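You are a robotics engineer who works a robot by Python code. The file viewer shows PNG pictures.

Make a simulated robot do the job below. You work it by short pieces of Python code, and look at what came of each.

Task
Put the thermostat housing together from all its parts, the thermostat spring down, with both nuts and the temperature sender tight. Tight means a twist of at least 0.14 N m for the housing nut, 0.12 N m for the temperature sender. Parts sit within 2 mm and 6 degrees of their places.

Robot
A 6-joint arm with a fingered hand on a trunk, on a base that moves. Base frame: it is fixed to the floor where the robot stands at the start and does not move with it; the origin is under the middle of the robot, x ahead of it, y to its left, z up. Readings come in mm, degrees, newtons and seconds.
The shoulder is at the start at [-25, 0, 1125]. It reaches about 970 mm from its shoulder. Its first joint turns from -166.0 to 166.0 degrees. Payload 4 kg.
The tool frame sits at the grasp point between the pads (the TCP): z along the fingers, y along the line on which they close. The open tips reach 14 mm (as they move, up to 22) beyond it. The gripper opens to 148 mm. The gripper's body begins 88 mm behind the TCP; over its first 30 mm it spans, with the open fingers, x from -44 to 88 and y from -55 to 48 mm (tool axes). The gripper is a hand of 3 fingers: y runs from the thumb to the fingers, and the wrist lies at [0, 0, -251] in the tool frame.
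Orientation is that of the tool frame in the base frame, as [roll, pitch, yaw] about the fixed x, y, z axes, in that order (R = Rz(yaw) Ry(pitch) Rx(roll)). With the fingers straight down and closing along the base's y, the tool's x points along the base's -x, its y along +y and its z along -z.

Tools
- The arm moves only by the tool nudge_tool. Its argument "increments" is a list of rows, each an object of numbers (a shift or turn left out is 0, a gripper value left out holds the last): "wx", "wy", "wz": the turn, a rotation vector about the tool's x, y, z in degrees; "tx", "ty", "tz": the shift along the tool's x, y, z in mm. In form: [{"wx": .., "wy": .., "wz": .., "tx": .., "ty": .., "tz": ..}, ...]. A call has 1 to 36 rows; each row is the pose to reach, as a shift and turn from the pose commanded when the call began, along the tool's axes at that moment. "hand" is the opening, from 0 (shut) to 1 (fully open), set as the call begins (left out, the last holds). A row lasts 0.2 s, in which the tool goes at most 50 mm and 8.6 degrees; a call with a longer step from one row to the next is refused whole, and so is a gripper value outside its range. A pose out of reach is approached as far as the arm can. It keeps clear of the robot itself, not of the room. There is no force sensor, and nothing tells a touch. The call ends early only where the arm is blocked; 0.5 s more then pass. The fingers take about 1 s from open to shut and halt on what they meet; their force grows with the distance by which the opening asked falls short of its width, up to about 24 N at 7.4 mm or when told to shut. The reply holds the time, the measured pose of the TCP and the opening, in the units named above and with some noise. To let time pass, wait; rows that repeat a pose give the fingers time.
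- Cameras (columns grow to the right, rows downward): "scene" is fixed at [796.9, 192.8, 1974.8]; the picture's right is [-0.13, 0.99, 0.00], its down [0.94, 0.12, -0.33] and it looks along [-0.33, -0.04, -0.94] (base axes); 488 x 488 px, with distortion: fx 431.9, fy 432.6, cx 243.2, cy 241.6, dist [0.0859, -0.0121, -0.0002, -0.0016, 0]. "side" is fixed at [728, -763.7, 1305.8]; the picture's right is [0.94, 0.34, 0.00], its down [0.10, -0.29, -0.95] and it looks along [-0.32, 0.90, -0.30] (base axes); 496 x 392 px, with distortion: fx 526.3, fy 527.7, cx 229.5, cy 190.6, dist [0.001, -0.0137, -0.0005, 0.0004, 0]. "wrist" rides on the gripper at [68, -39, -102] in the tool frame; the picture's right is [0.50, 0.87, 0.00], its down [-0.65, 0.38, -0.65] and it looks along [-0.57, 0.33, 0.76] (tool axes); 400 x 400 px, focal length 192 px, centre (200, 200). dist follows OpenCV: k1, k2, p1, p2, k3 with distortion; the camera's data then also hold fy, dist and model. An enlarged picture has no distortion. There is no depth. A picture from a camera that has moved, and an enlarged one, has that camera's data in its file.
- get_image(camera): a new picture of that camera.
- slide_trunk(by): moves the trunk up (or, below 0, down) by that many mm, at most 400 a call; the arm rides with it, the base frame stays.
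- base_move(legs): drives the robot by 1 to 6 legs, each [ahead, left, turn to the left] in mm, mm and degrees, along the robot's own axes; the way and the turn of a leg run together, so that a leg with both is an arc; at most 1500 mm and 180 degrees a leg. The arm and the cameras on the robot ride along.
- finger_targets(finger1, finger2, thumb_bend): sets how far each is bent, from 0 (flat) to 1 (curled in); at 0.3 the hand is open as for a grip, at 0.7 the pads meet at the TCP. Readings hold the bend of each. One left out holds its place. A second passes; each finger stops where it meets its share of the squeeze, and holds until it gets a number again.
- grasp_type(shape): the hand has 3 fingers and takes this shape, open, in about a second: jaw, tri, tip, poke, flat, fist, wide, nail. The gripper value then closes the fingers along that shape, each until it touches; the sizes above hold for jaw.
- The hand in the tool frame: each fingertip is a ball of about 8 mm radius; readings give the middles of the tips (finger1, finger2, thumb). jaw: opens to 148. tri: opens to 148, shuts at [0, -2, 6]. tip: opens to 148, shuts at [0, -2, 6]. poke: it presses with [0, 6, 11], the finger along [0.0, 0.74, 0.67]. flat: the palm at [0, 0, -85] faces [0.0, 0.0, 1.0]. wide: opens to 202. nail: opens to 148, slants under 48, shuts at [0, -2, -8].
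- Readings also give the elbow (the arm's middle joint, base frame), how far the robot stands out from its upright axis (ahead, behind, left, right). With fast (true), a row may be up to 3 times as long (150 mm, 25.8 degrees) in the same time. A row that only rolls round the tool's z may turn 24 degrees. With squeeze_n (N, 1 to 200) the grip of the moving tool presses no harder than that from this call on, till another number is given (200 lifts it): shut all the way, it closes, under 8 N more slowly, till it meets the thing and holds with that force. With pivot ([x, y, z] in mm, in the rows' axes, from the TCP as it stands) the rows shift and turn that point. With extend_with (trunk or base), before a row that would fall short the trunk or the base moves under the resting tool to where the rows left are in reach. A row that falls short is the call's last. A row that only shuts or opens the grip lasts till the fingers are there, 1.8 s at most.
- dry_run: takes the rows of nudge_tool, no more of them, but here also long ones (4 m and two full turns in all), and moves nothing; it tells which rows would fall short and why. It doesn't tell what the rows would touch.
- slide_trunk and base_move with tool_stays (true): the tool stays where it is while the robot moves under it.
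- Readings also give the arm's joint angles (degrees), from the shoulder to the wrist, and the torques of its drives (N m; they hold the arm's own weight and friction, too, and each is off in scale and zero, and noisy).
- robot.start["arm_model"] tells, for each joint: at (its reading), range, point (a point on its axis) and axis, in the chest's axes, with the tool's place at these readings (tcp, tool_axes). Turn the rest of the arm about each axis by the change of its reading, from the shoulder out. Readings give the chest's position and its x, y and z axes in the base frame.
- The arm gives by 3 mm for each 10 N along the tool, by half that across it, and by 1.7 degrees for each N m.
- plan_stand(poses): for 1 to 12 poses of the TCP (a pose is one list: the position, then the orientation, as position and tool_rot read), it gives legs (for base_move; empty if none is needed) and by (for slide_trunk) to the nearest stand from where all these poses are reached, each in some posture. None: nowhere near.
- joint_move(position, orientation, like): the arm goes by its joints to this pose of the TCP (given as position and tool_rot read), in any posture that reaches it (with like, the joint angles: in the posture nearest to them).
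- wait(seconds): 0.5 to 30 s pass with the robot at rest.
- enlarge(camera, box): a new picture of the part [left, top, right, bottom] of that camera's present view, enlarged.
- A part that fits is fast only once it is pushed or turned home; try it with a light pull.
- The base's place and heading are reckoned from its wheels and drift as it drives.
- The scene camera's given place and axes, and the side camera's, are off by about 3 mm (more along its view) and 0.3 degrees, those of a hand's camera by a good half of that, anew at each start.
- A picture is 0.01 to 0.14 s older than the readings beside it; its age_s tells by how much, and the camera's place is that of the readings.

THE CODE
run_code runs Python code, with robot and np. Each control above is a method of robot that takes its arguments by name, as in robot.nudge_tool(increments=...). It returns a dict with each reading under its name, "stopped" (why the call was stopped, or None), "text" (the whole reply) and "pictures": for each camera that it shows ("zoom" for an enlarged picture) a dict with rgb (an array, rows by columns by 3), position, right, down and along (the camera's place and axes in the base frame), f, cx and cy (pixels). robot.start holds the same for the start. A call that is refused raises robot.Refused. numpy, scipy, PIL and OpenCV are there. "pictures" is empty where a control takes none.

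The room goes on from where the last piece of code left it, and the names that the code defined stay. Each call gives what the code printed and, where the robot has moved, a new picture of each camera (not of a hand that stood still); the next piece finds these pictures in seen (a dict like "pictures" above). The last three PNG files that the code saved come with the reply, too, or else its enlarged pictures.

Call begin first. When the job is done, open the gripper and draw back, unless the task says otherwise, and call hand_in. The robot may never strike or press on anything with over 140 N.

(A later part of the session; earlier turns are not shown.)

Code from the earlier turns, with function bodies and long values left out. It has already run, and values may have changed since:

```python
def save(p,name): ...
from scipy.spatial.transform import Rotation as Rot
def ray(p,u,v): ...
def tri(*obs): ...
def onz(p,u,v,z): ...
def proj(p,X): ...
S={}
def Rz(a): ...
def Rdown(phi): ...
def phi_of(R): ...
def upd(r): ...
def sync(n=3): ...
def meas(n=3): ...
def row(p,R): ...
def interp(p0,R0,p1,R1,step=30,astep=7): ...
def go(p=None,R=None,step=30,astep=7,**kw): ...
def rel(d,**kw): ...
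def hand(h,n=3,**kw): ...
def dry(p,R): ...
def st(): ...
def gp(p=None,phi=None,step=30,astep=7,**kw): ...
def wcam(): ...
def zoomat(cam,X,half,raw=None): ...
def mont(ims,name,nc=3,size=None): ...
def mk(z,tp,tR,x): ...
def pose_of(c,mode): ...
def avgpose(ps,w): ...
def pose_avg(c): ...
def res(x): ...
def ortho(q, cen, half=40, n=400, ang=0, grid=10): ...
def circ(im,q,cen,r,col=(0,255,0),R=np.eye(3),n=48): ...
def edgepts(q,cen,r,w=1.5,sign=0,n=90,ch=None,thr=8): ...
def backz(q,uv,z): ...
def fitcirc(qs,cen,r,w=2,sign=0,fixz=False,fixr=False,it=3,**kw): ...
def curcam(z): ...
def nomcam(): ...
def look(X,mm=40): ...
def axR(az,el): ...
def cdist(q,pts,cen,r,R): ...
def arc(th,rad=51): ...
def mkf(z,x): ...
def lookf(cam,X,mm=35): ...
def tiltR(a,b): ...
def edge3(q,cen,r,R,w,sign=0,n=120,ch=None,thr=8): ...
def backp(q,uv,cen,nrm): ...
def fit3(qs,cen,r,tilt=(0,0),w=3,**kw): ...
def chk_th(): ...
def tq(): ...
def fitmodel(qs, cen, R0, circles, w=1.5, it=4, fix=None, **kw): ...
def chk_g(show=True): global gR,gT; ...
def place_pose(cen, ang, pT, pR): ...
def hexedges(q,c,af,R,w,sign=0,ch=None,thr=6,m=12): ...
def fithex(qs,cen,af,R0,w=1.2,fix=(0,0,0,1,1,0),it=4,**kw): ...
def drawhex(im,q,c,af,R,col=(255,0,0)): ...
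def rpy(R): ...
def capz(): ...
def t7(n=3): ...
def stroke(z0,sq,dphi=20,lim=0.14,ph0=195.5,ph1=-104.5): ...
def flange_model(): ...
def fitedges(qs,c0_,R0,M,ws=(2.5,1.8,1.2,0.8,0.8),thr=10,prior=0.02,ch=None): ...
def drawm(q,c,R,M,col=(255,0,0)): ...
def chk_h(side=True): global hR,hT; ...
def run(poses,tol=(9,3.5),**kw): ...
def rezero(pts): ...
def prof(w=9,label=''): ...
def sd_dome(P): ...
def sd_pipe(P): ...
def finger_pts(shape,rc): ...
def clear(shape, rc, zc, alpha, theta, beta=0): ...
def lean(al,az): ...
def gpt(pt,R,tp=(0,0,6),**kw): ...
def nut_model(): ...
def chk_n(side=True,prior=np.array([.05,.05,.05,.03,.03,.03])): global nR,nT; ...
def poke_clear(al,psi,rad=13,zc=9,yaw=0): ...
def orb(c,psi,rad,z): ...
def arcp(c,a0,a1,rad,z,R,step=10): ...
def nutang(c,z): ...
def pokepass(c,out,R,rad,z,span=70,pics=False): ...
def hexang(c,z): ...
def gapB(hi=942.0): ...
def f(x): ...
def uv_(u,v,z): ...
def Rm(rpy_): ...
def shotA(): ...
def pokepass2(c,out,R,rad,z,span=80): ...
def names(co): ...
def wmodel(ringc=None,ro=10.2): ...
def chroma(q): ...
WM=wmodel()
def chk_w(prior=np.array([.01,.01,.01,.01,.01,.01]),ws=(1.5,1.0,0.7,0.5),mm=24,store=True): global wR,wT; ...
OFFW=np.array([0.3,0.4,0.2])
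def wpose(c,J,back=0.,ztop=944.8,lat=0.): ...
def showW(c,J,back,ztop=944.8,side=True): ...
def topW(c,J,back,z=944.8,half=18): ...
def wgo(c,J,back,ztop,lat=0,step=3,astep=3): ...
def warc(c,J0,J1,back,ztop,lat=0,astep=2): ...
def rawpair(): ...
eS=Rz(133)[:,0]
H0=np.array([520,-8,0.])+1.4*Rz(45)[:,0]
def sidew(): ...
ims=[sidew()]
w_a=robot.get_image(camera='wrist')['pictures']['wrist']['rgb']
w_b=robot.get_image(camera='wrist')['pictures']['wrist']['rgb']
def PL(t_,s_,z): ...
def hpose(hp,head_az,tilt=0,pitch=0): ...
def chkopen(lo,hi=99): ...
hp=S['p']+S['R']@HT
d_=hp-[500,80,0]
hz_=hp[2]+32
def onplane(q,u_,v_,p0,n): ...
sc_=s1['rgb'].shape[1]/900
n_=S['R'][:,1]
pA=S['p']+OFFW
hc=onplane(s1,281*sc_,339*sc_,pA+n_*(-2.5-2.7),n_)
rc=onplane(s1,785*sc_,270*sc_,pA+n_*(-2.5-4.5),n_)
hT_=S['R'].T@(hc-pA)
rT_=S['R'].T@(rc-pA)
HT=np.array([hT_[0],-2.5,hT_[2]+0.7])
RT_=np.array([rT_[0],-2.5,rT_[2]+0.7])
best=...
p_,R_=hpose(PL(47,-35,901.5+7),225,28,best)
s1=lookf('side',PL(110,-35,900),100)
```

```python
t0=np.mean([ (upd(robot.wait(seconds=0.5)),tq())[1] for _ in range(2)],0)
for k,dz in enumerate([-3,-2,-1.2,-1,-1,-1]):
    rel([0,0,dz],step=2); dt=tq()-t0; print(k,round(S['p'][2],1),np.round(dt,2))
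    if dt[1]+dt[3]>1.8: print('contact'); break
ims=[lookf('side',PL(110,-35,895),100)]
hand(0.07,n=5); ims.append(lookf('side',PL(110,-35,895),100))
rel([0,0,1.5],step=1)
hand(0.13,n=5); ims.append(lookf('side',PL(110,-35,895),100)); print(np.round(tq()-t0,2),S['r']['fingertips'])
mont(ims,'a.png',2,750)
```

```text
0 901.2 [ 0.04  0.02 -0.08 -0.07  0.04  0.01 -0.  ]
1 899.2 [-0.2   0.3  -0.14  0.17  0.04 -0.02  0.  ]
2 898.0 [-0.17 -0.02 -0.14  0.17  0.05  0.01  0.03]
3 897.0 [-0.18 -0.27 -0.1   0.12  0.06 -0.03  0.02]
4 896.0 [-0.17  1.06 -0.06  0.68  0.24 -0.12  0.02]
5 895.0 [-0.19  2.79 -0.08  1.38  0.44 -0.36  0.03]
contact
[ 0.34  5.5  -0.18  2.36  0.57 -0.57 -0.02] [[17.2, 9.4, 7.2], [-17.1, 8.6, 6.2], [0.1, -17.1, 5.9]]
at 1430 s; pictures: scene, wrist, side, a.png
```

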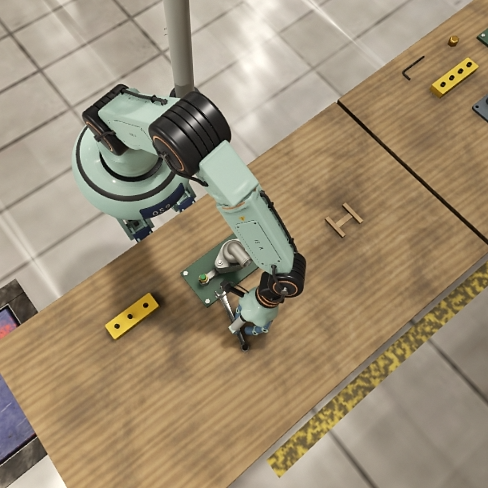

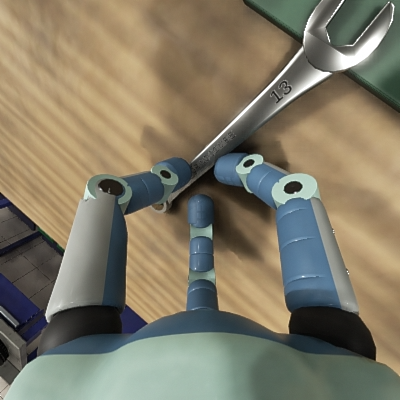

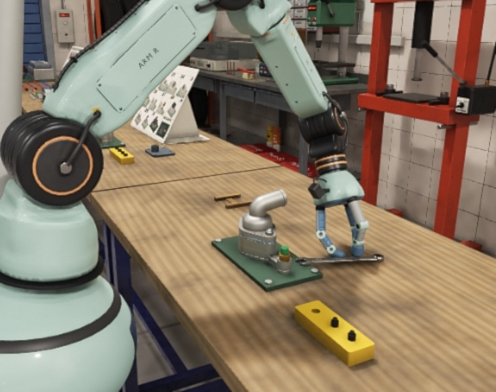

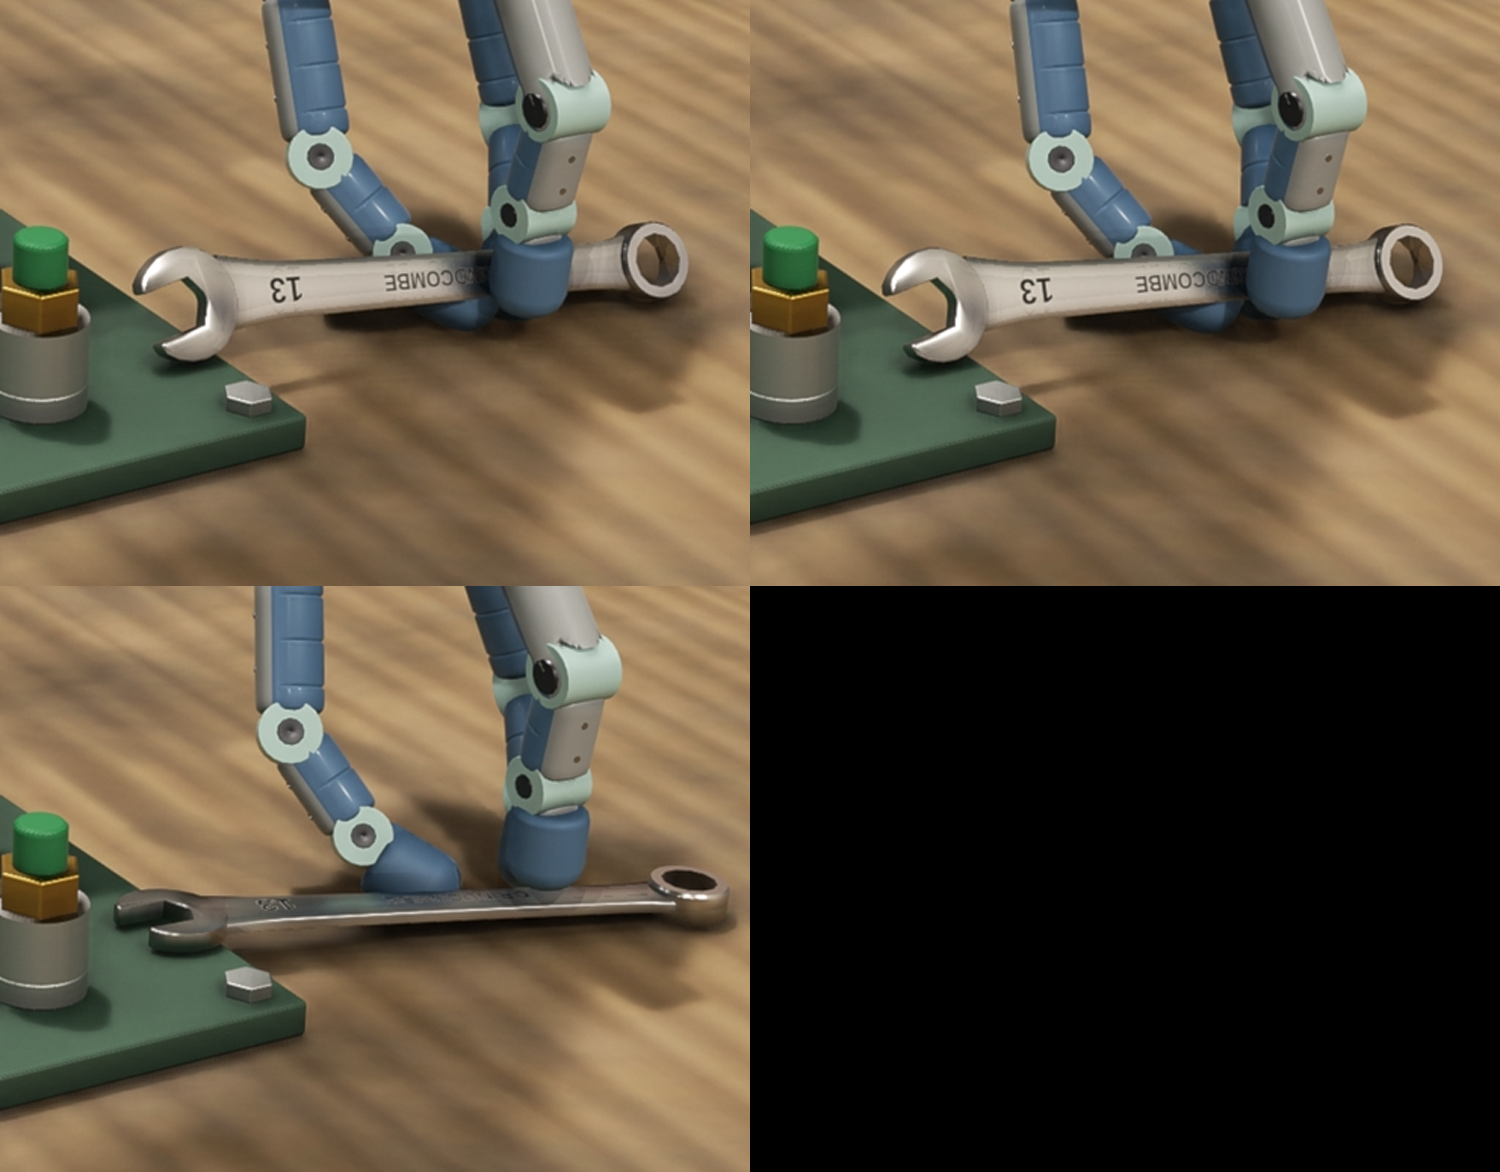

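```python
rel(2*Rz(135)[:,0]+[0,0,4],step=2)
rel([0,0,25],step=8)
S['phi']=135
gp([625,130,935],128,step=10,astep=5)
hand(0.24,n=5)
k1=look([565,85,892],30); k2=look([675,175,887],30); k3=look([620,130,888],90)
s1=lookf('side',PL(110,-40,890),100)
mont([ortho(k1,[565,85,892],30,600,225,5),ortho(k2,[675,175,887],30,600,225,5),k3,s1],'a.png',2,750)
```

```text
at 1436 s; pictures: scene, wrist, side, a.png
```

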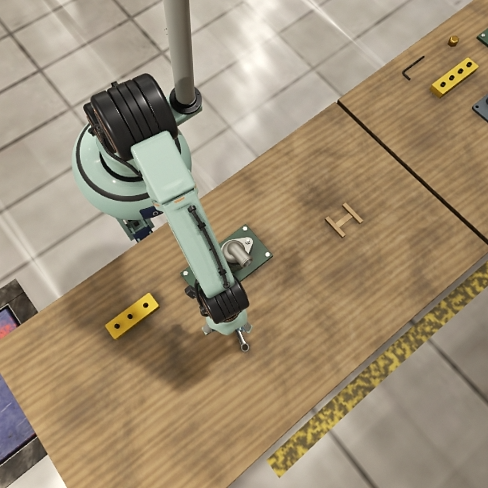

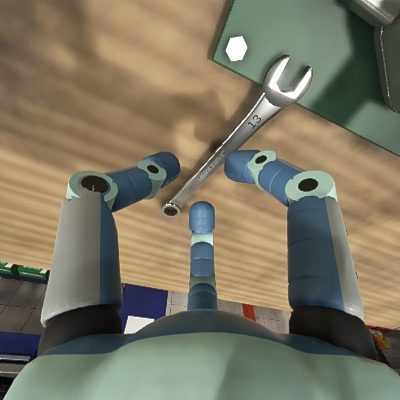

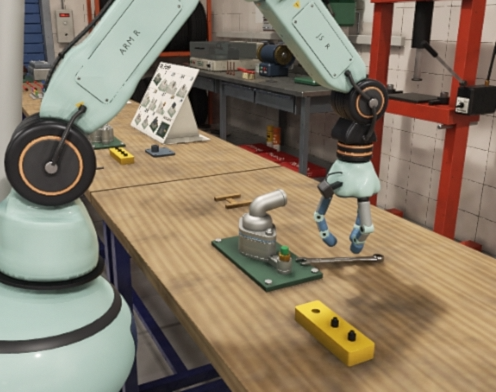

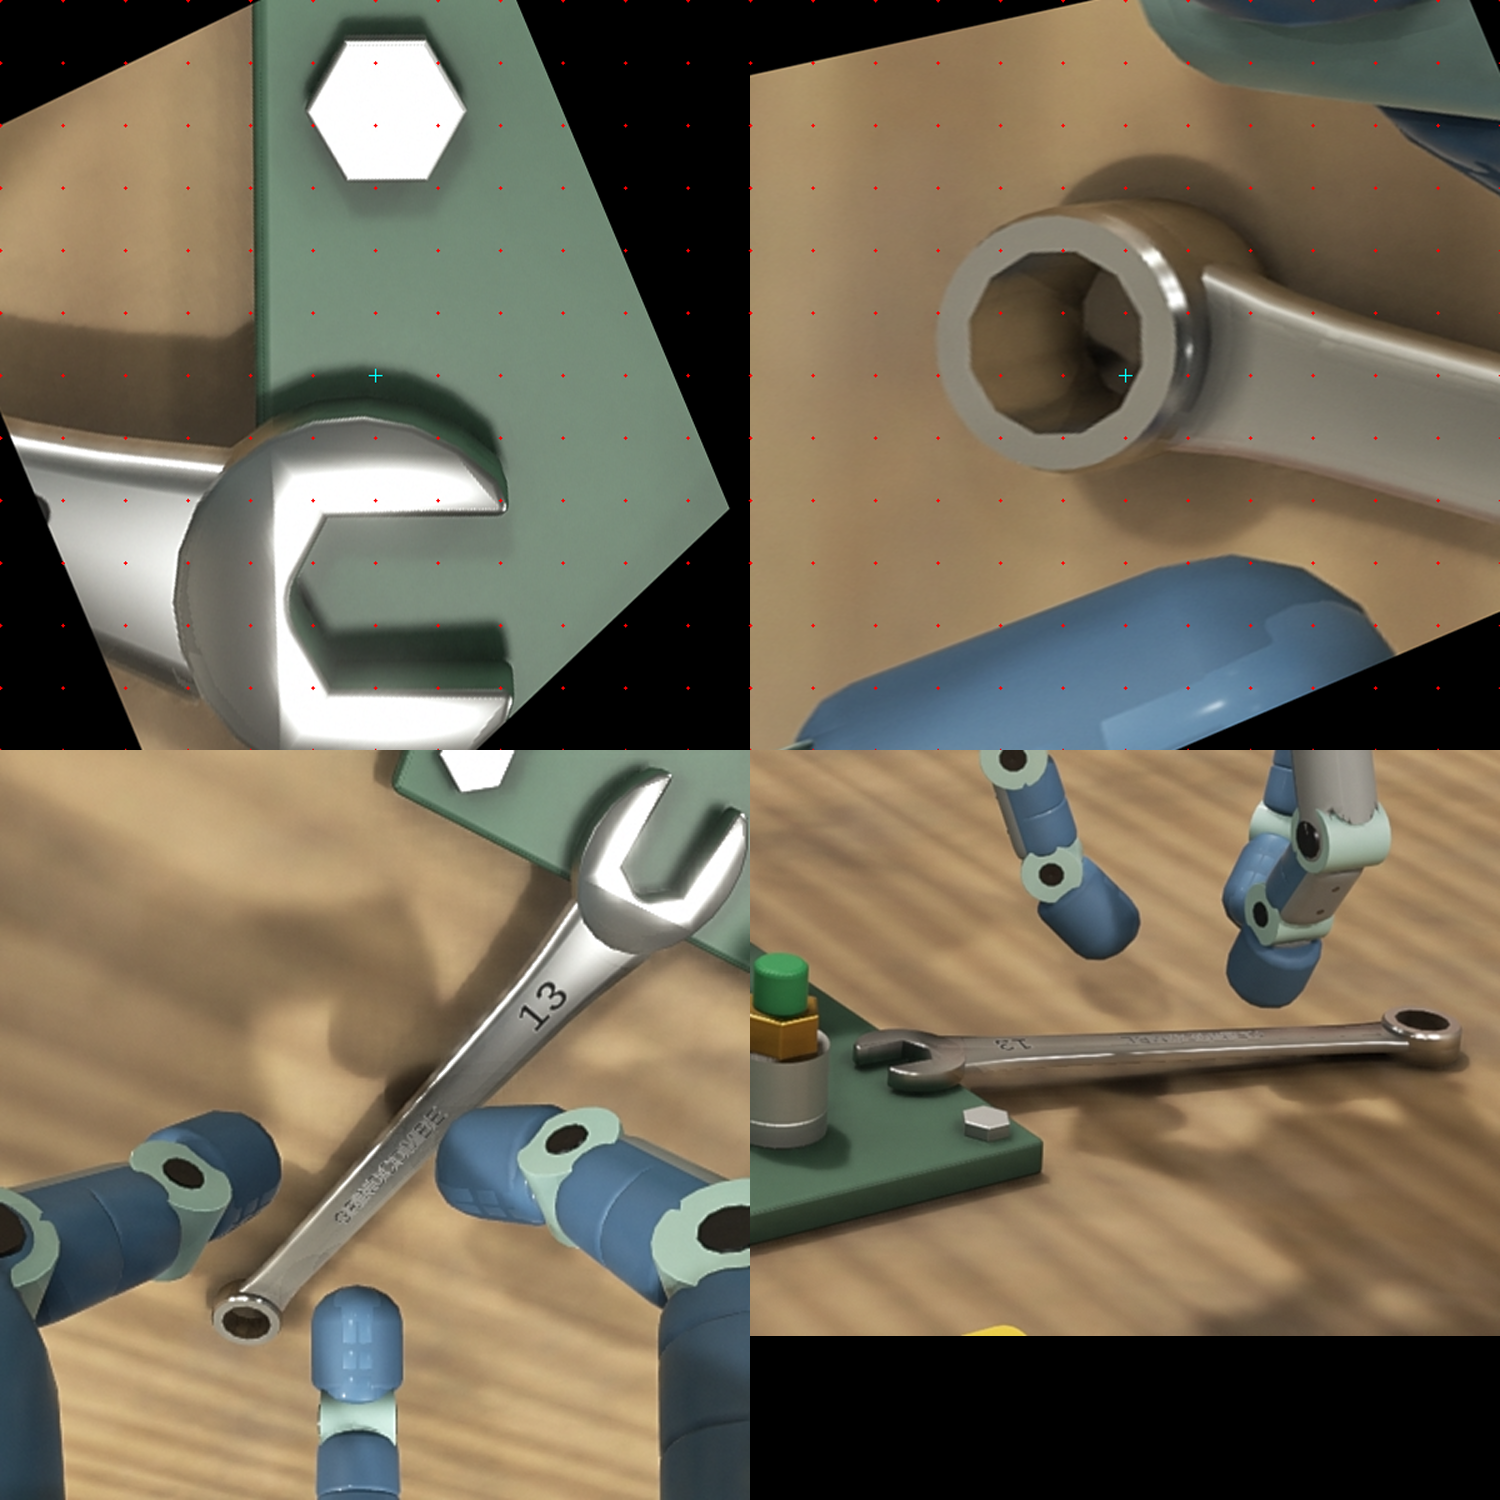

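```python
hcW=np.array([552.95,98.7,893.3]); aH=211.5; eH=Rz(aH)[:,0]; eY=Rz(aH-90)[:,0]
G2=hcW-76*eH
gp(np.r_[(G2+6*eY-OFFW)[:2],925],aH-90,step=10)
gp(np.r_[(G2+6*eY-OFFW)[:2],905],aH-90,step=8)
k1=look(np.r_[G2[:2],888],35)
rel([0,0,-7],step=3)
t0=np.mean([ (upd(robot.wait(seconds=0.5)),tq())[1] for _ in range(2)],0)
for k in range(10):
    rel([0,0,-0.7],step=1); dt=tq()-t0
    print(k,round(S['p'][2],1),S['pm'],np.round(dt,2))
    if dt[1]+dt[3]>2.2: print('contact'); break
k2=look(np.r_[G2[:2],888],35); s1=lookf('side',np.r_[G2[:2],890],40)
print(S['r']['fingertips'])
mont([ortho(k1,np.r_[G2[:2],888.3],30,600,aH,5),k2,s1],'a.png',2,750)
```

```text
0 897.3 [614.5 143.4 898. ] [ 0.23  0.01  0.03 -0.08  0.    0.03 -0.01]
1 896.6 [615.1 143.  895.8] [-0.32  0.11 -0.02  0.2  -0.02 -0.05  0.02]
2 895.9 [615.3 143.2 895.1] [ 0.02 -0.18  0.07  0.25  0.02 -0.02  0.02]
3 895.2 [615.3 143.2 895.1] [ 0.05 -0.01 -0.01  0.14 -0.02  0.    0.  ]
4 894.5 [615.4 143.4 894.8] [ 0.31  0.98 -0.22  0.82  0.03  0.07 -0.05]
5 893.8 [615.5 143.5 894.6] [ 0.07  2.9  -0.02  1.35 -0.12 -0.1   0.04]
contact
[[23.1, 13.5, 6.5], [-22.4, 12.3, 6.6], [-0.3, -25.8, 5.7]]
at 1442 s; pictures: scene, wrist, side, a.png
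```

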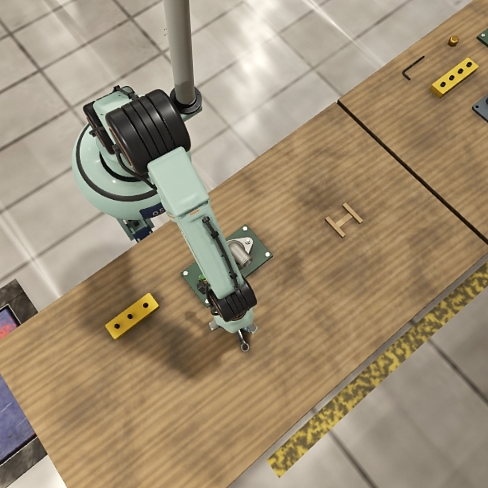

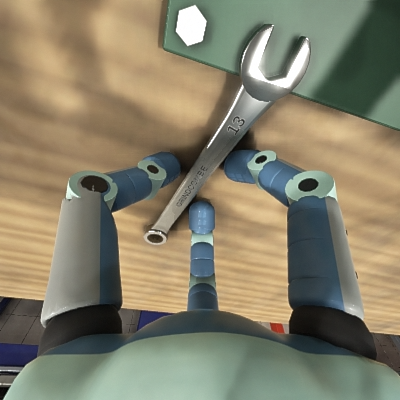

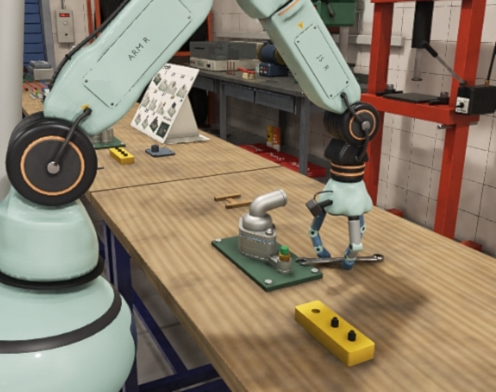

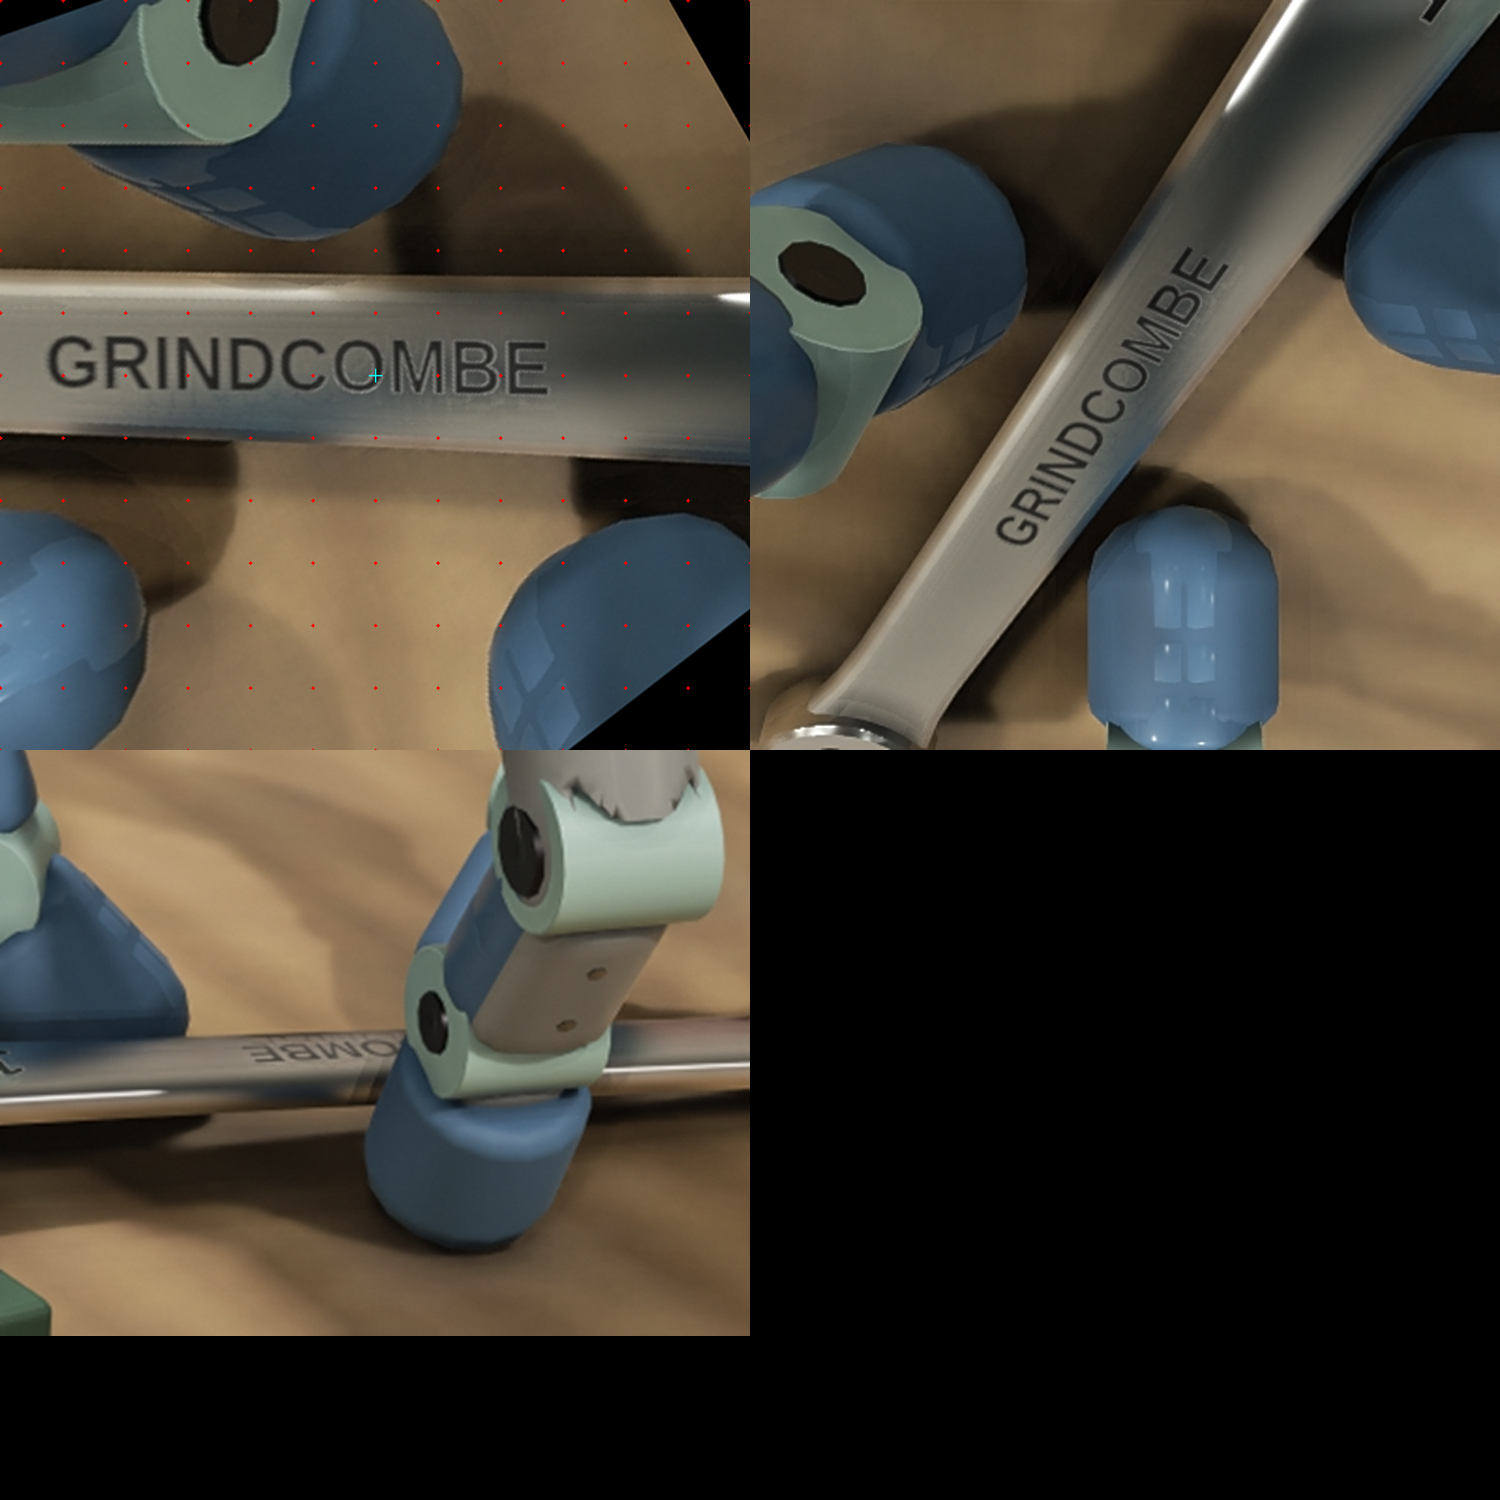

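```python
gp(np.r_[(G2+(6-0.8)*eY-OFFW)[:2],894.3],aH-90,step=1)
hand(0,n=10,squeeze_n=8); print(S['r']['opening'],S['r']['fingertips'],np.round(tq()-t0,2))
def rawpair():
    a=robot.enlarge(camera='wrist',box=[220,10,330,120])['pictures']['zoom']['rgb']
    b=robot.enlarge(camera='wrist',box=[130,155,235,260])['pictures']['zoom']['rgb']
    return [a,b]
rr=[rawpair()]
rel([0,0,4],step=2); print(S['r']['opening'],S['r']['fingertips']); rr.append(rawpair())
for k in range(2):
    for j in range(5):
        rel(eY*3,step=1); rel(-eY*3,step=1)
    print(S['r']['time'] if 'time' in S['r'] else '',S['r']['opening'],S['r']['fingertips']); rr.append(rawpair())
mont([r_[0] for r_ in rr]+[r_[1] for r_ in rr],'a.png',4,400)
mont([lookf('side',np.r_[G2[:2],892],90)],'b.png',1,800)
```

```text
18.1 [[9.2, 7.9, 3.8], [-9.7, 6.7, 2.9], [0.3, -17.5, 6.3]] [ 0.    1.14 -0.04  0.52  0.02 -0.04  0.  ]
17.8 [[10.0, 6.5, 3.7], [-9.6, 7.4, 4.4], [0.1, -17.8, 5.9]]
 17.6 [[10.0, 6.5, 3.7], [-9.6, 7.4, 4.4], [0.1, -17.8, 5.9]]
 17.6 [[10.0, 6.5, 3.7], [-9.6, 7.4, 4.4], [0.1, -17.8, 5.9]]
at 1466 s; pictures: scene, wrist, side, a.png, b.png
```

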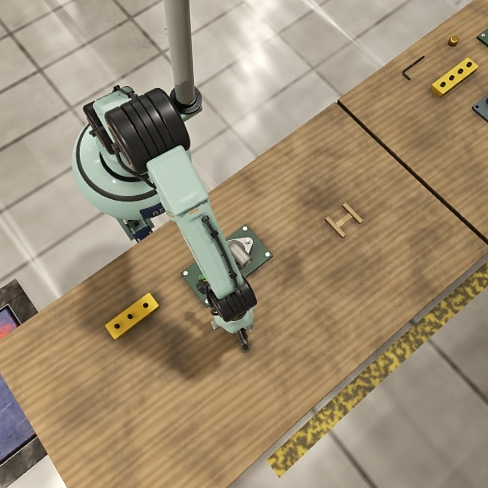

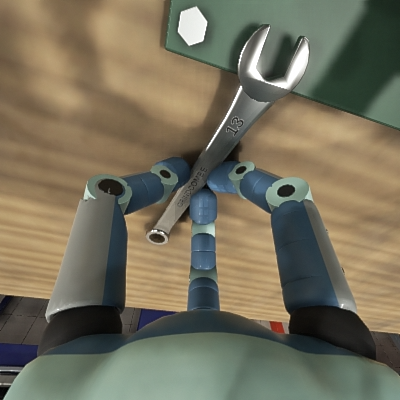

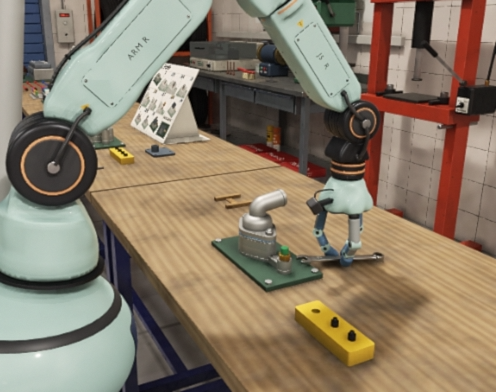

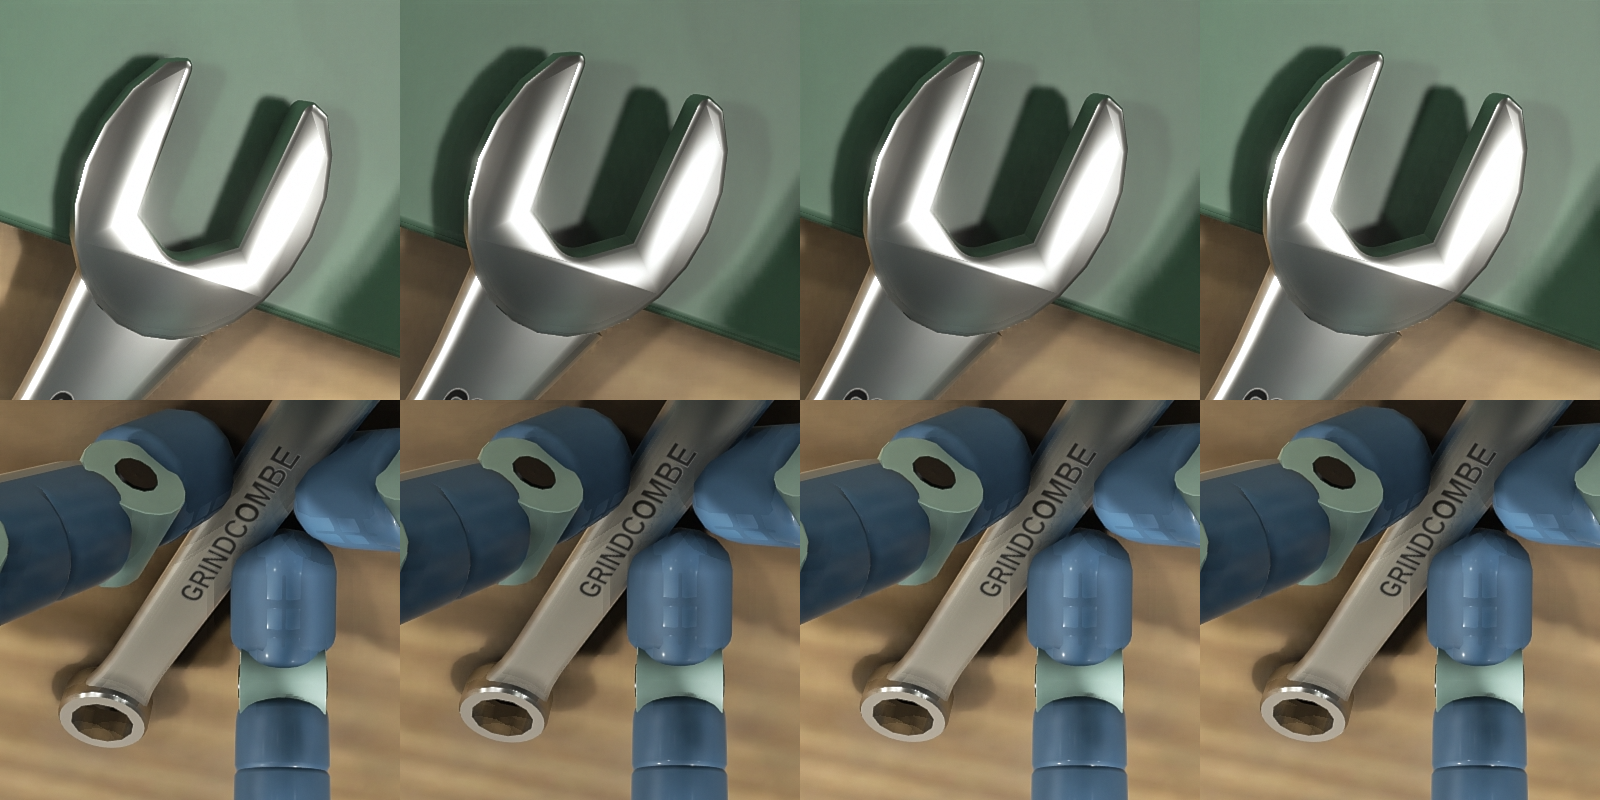

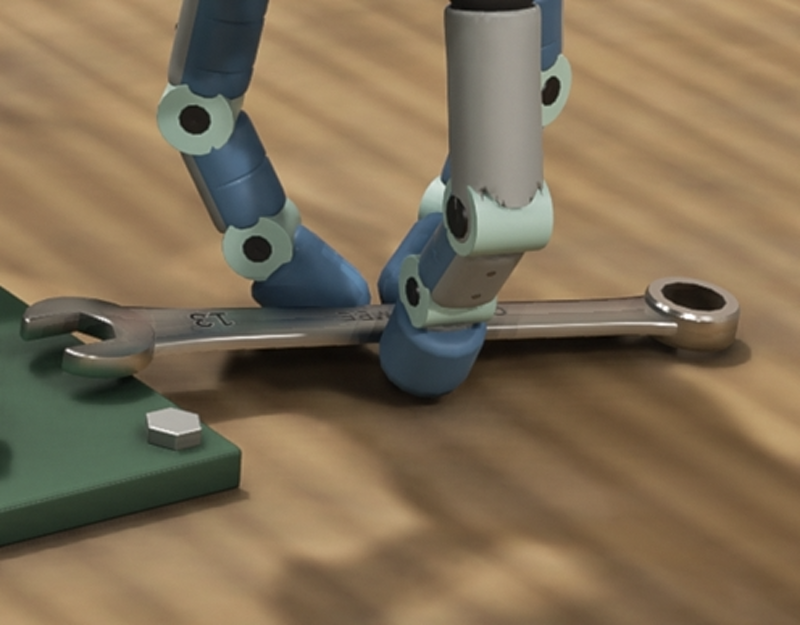

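```python
sc=lookf('scene',[625,-115,895],110); sd=lookf('side',[625,-115,895],100)
mont([ortho(sc,[625,-115,900],100,800,45,10),sd],'a.png',2,800)
print(S['r']['opening'])
```

```text
17.6
at 1466 s; pictures: a.png
```

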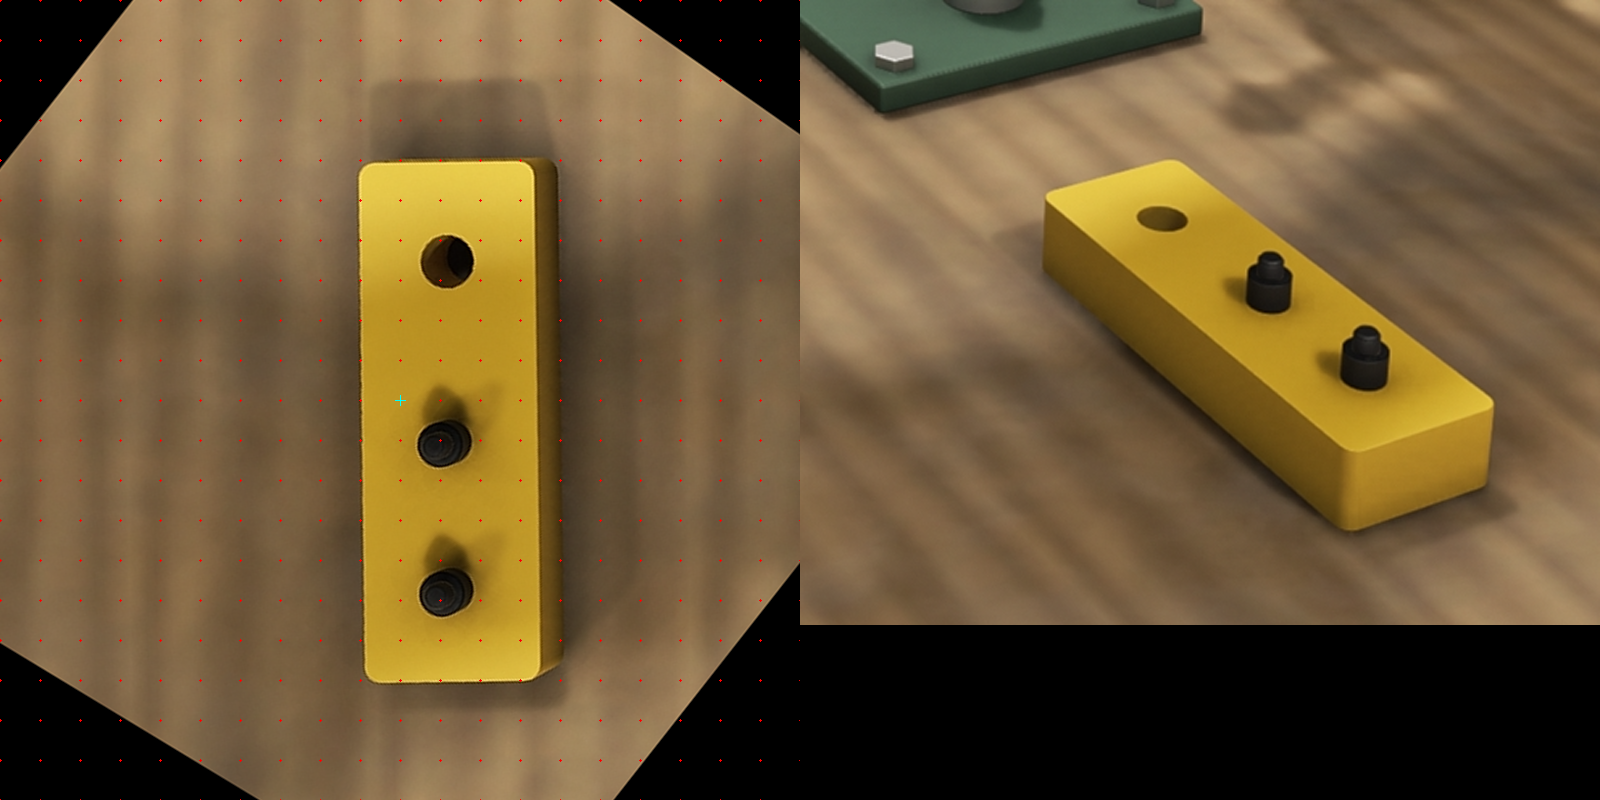

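```python
holeP=np.array([625,-115,900.])+Rz(45)[:,0]*(447-399.5)/4+Rz(135)[:,0]*(399.5-262)/4
uv=proj(sc,holeP); k_=sd['rgb'].shape[1]/800
hole,e_=tri((sc,uv[0],uv[1]),(sd,362*k_,218*k_)); print(hole,e_)
zT=hole[2]-0.7
# in-hand pose of the wrench from the bench pose at closing
def silfit(q,c,R,prior): return fitedges([q],c,R,WM,ws=(1.2,0.8,0.6,0.5),prior=prior,ch=[1,-1.0,1])
q=look(hcW+[0,0,4],24)
c_,R_,e_,n_=fitedges([dict(q,rgb=np.repeat(np.clip(255-900*(np.abs(q['rgb'].astype(float)-q['rgb'].astype(float).mean(2,keepdims=True)).max(2)/(q['rgb'].mean(2)+10)),0,255)[...,None],3,2).astype(np.uint8))],hcW+[0,0,4]-eY*1.2,Rz(226)@Rm([0,-3.5,0]),WM,ws=(2,1.2,0.8,0.6),prior=np.array([.01]*6))
print(c_,rpy(R_),e_,n_, q['aR'].T@(c_-q['ap']))
mont([drawm(q,c_,R_,WM)],'a.png',1,700)
```

```text
[609.23 -82.03 900.88] [0.04, 0.04]
[555.03  96.64 898.45] [  -4.85   -3.11 -131.95] 0.08828743293181784 [77] [75.5  -8.29 -0.11]
at 1466 s; pictures: a.png
```

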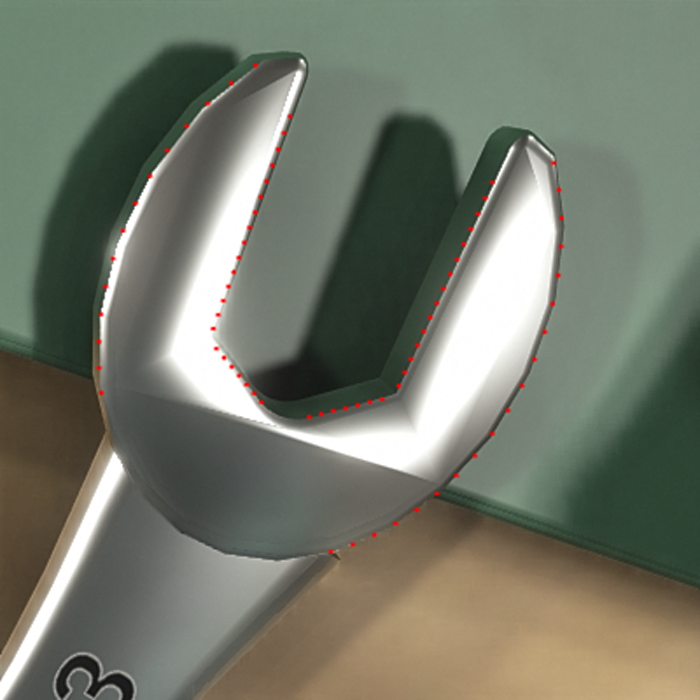

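```python
def satur(q):
    f=q['rgb'].astype(float); m=f.mean(2); g=np.clip(255-900*(np.abs(f-m[...,None]).max(2)/(m+10)),0,255)
    return dict(q,rgb=np.repeat(g[...,None],3,2).astype(np.uint8))
wT=q['aR'].T@(c_-q['ap']); wR=q['aR'].T@R_
def wabs(o,haz,pitch=0):
    Rw=Rot.from_rotvec(np.radians(-pitch)*Rz(haz+90)[:,0]).as_matrix()@Rz(haz+15); R=Rw@wR.T
    return np.array(o)-R@wT-OFFW,R
rel([0,0,12],step=4); chkopen(16.5)
oT=np.array([625,-115,0.])+26*Rz(45)[:,0]+15*Rz(135)[:,0]+[0,0,906.8]
go(*wabs(oT+[0,0,10]+20*Rz(45)[:,0]+90*Rz(135)[:,0],225,7.7),step=14,astep=3); chkopen(16.5)
go(*wabs(oT+[0,0,7],225,7.7),step=12,astep=3); chkopen(16.5)
go(*wabs(oT+[0,0,3],225,7.7),step=2,astep=3); chkopen(16.5)
t0=np.mean([ (upd(robot.wait(seconds=0.5)),tq())[1] for _ in range(2)],0)
ims=[lookf('side',oT+70*Rz(45)[:,0]-[0,0,12],95)]
for k in range(6):
    rel([0,0,-0.8],step=1); dt=tq()-t0
    print(k,round(S['p'][2],1),np.round(dt,2),S['r']['opening'],S['r']['fingertips'])
    if dt[1]+dt[3]>1.8: print('contact'); break
ims.append(lookf('side',oT+70*Rz(45)[:,0]-[0,0,12],95))
mont(ims,'a.png',2,800)
```

```text
0 903.5 [ 0.04  0.34 -0.26 -0.31  0.04  0.01 -0.03] 18.0 [[8.9, 8.2, 3.0], [-8.1, 6.6, 2.4], [0.1, -17.2, 5.7]]
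1 902.7 [-0.09  0.21  0.1   0.08  0.01 -0.01  0.  ] 18.0 [[8.9, 8.2, 3.0], [-8.1, 6.6, 2.4], [0.1, -17.2, 5.7]]
2 901.9 [-0.17  0.11  0.   -0.12  0.01 -0.06  0.05] 18.0 [[8.9, 8.2, 3.0], [-8.1, 6.6, 2.4], [0.1, -17.2, 5.7]]
3 901.1 [-0.25 -0.11  0.    0.25  0.01 -0.08  0.05] 18.0 [[8.9, 8.2, 3.0], [-8.1, 6.6, 2.4], [0.1, -17.2, 5.7]]
4 900.3 [-0.02 -0.06  0.01  0.14 -0.02 -0.06 -0.01] 18.0 [[7.1, 7.6, 3.3], [-8.1, 6.6, 2.4], [0.1, -17.2, 5.7]]
5 899.5 [-0.33  0.38 -0.1   0.42 -0.06 -0.07  0.06] 18.0 [[7.1, 7.6, 3.3], [-8.0, 7.9, 2.5], [0.1, -17.2, 5.7]]
at 1476 s; pictures: scene, wrist, side, a.png
```

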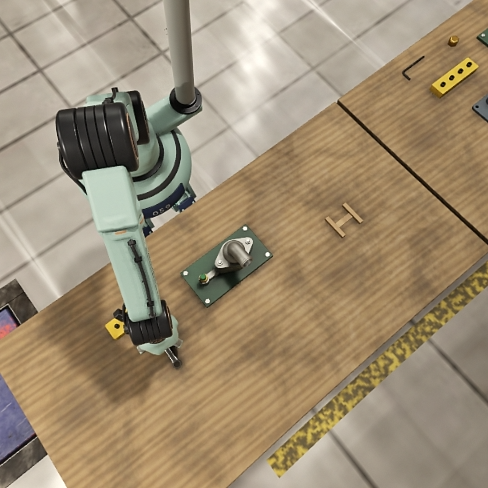

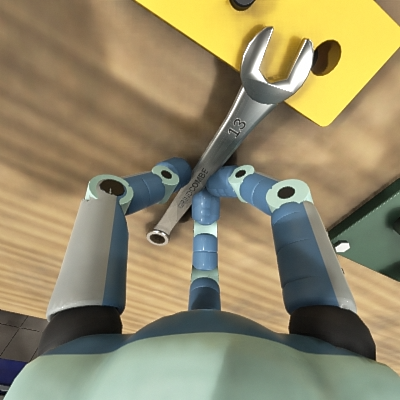

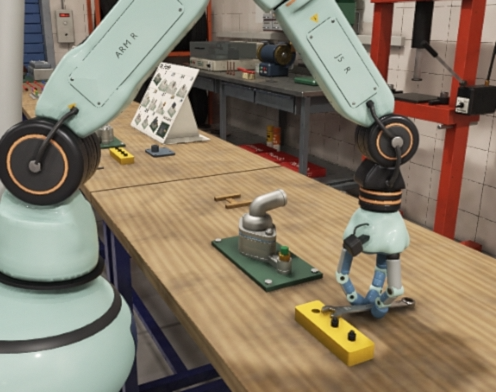

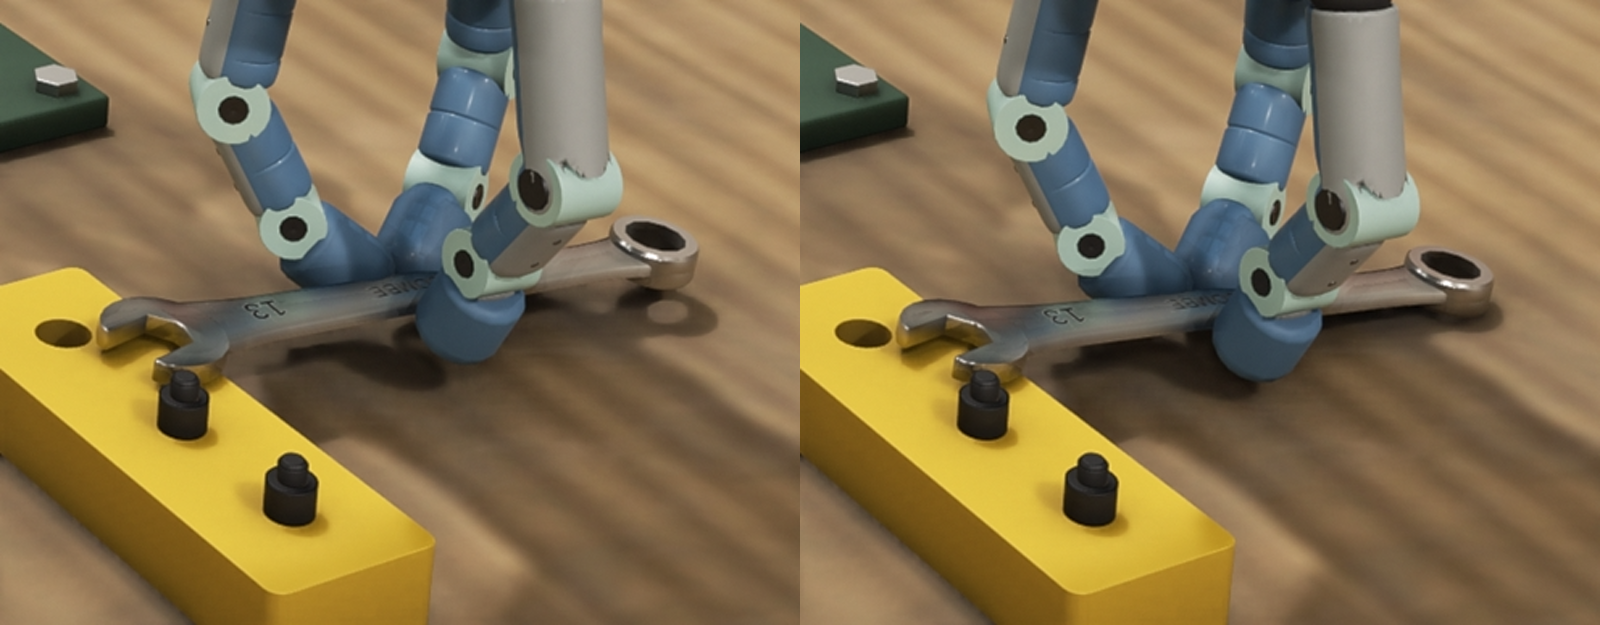

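```python
hand(0.24,n=6); print(np.round(tq()-t0,2),S['r']['fingertips'])
rel([0,0,8],step=3)
q=look(oT,24)
Rw0=Rot.from_rotvec(np.radians(-7.7)*Rz(315)[:,0]).as_matrix()@Rz(240)
c_,R_,e_,n_=fitedges([satur(q)],oT,Rw0,WM,ws=(2.5,1.5,0.8,0.6),prior=np.array([.01]*6))
print(c_,rpy(R_),e_,n_)
rg=oT+150*Rz(45)[:,0]; rg[2]=888.5
q2=look(rg,22); s1=lookf('side',oT+70*Rz(45)[:,0]-[0,0,12],95); s2=lookf('side',oT,25); s3=lookf('side',rg,25)
mont([drawm(q,c_,R_,WM),ortho(q2,rg,20,400,225,5),s1,drawm(s2,c_,R_,WM),s3],'a.png',3,520)
```

```text
[-0.11  0.25 -0.15  0.09  0.04 -0.03  0.04] [[21.3, 12.6, 5.8], [-21.4, 12.7, 6.6], [-0.4, -25.6, 6.3]]
[631.5  -85.15 906.84] [  -1.01   -9.55 -119.73] 0.11435117660732864 [77]
at 1479 s; pictures: scene, wrist, side, a.png
```

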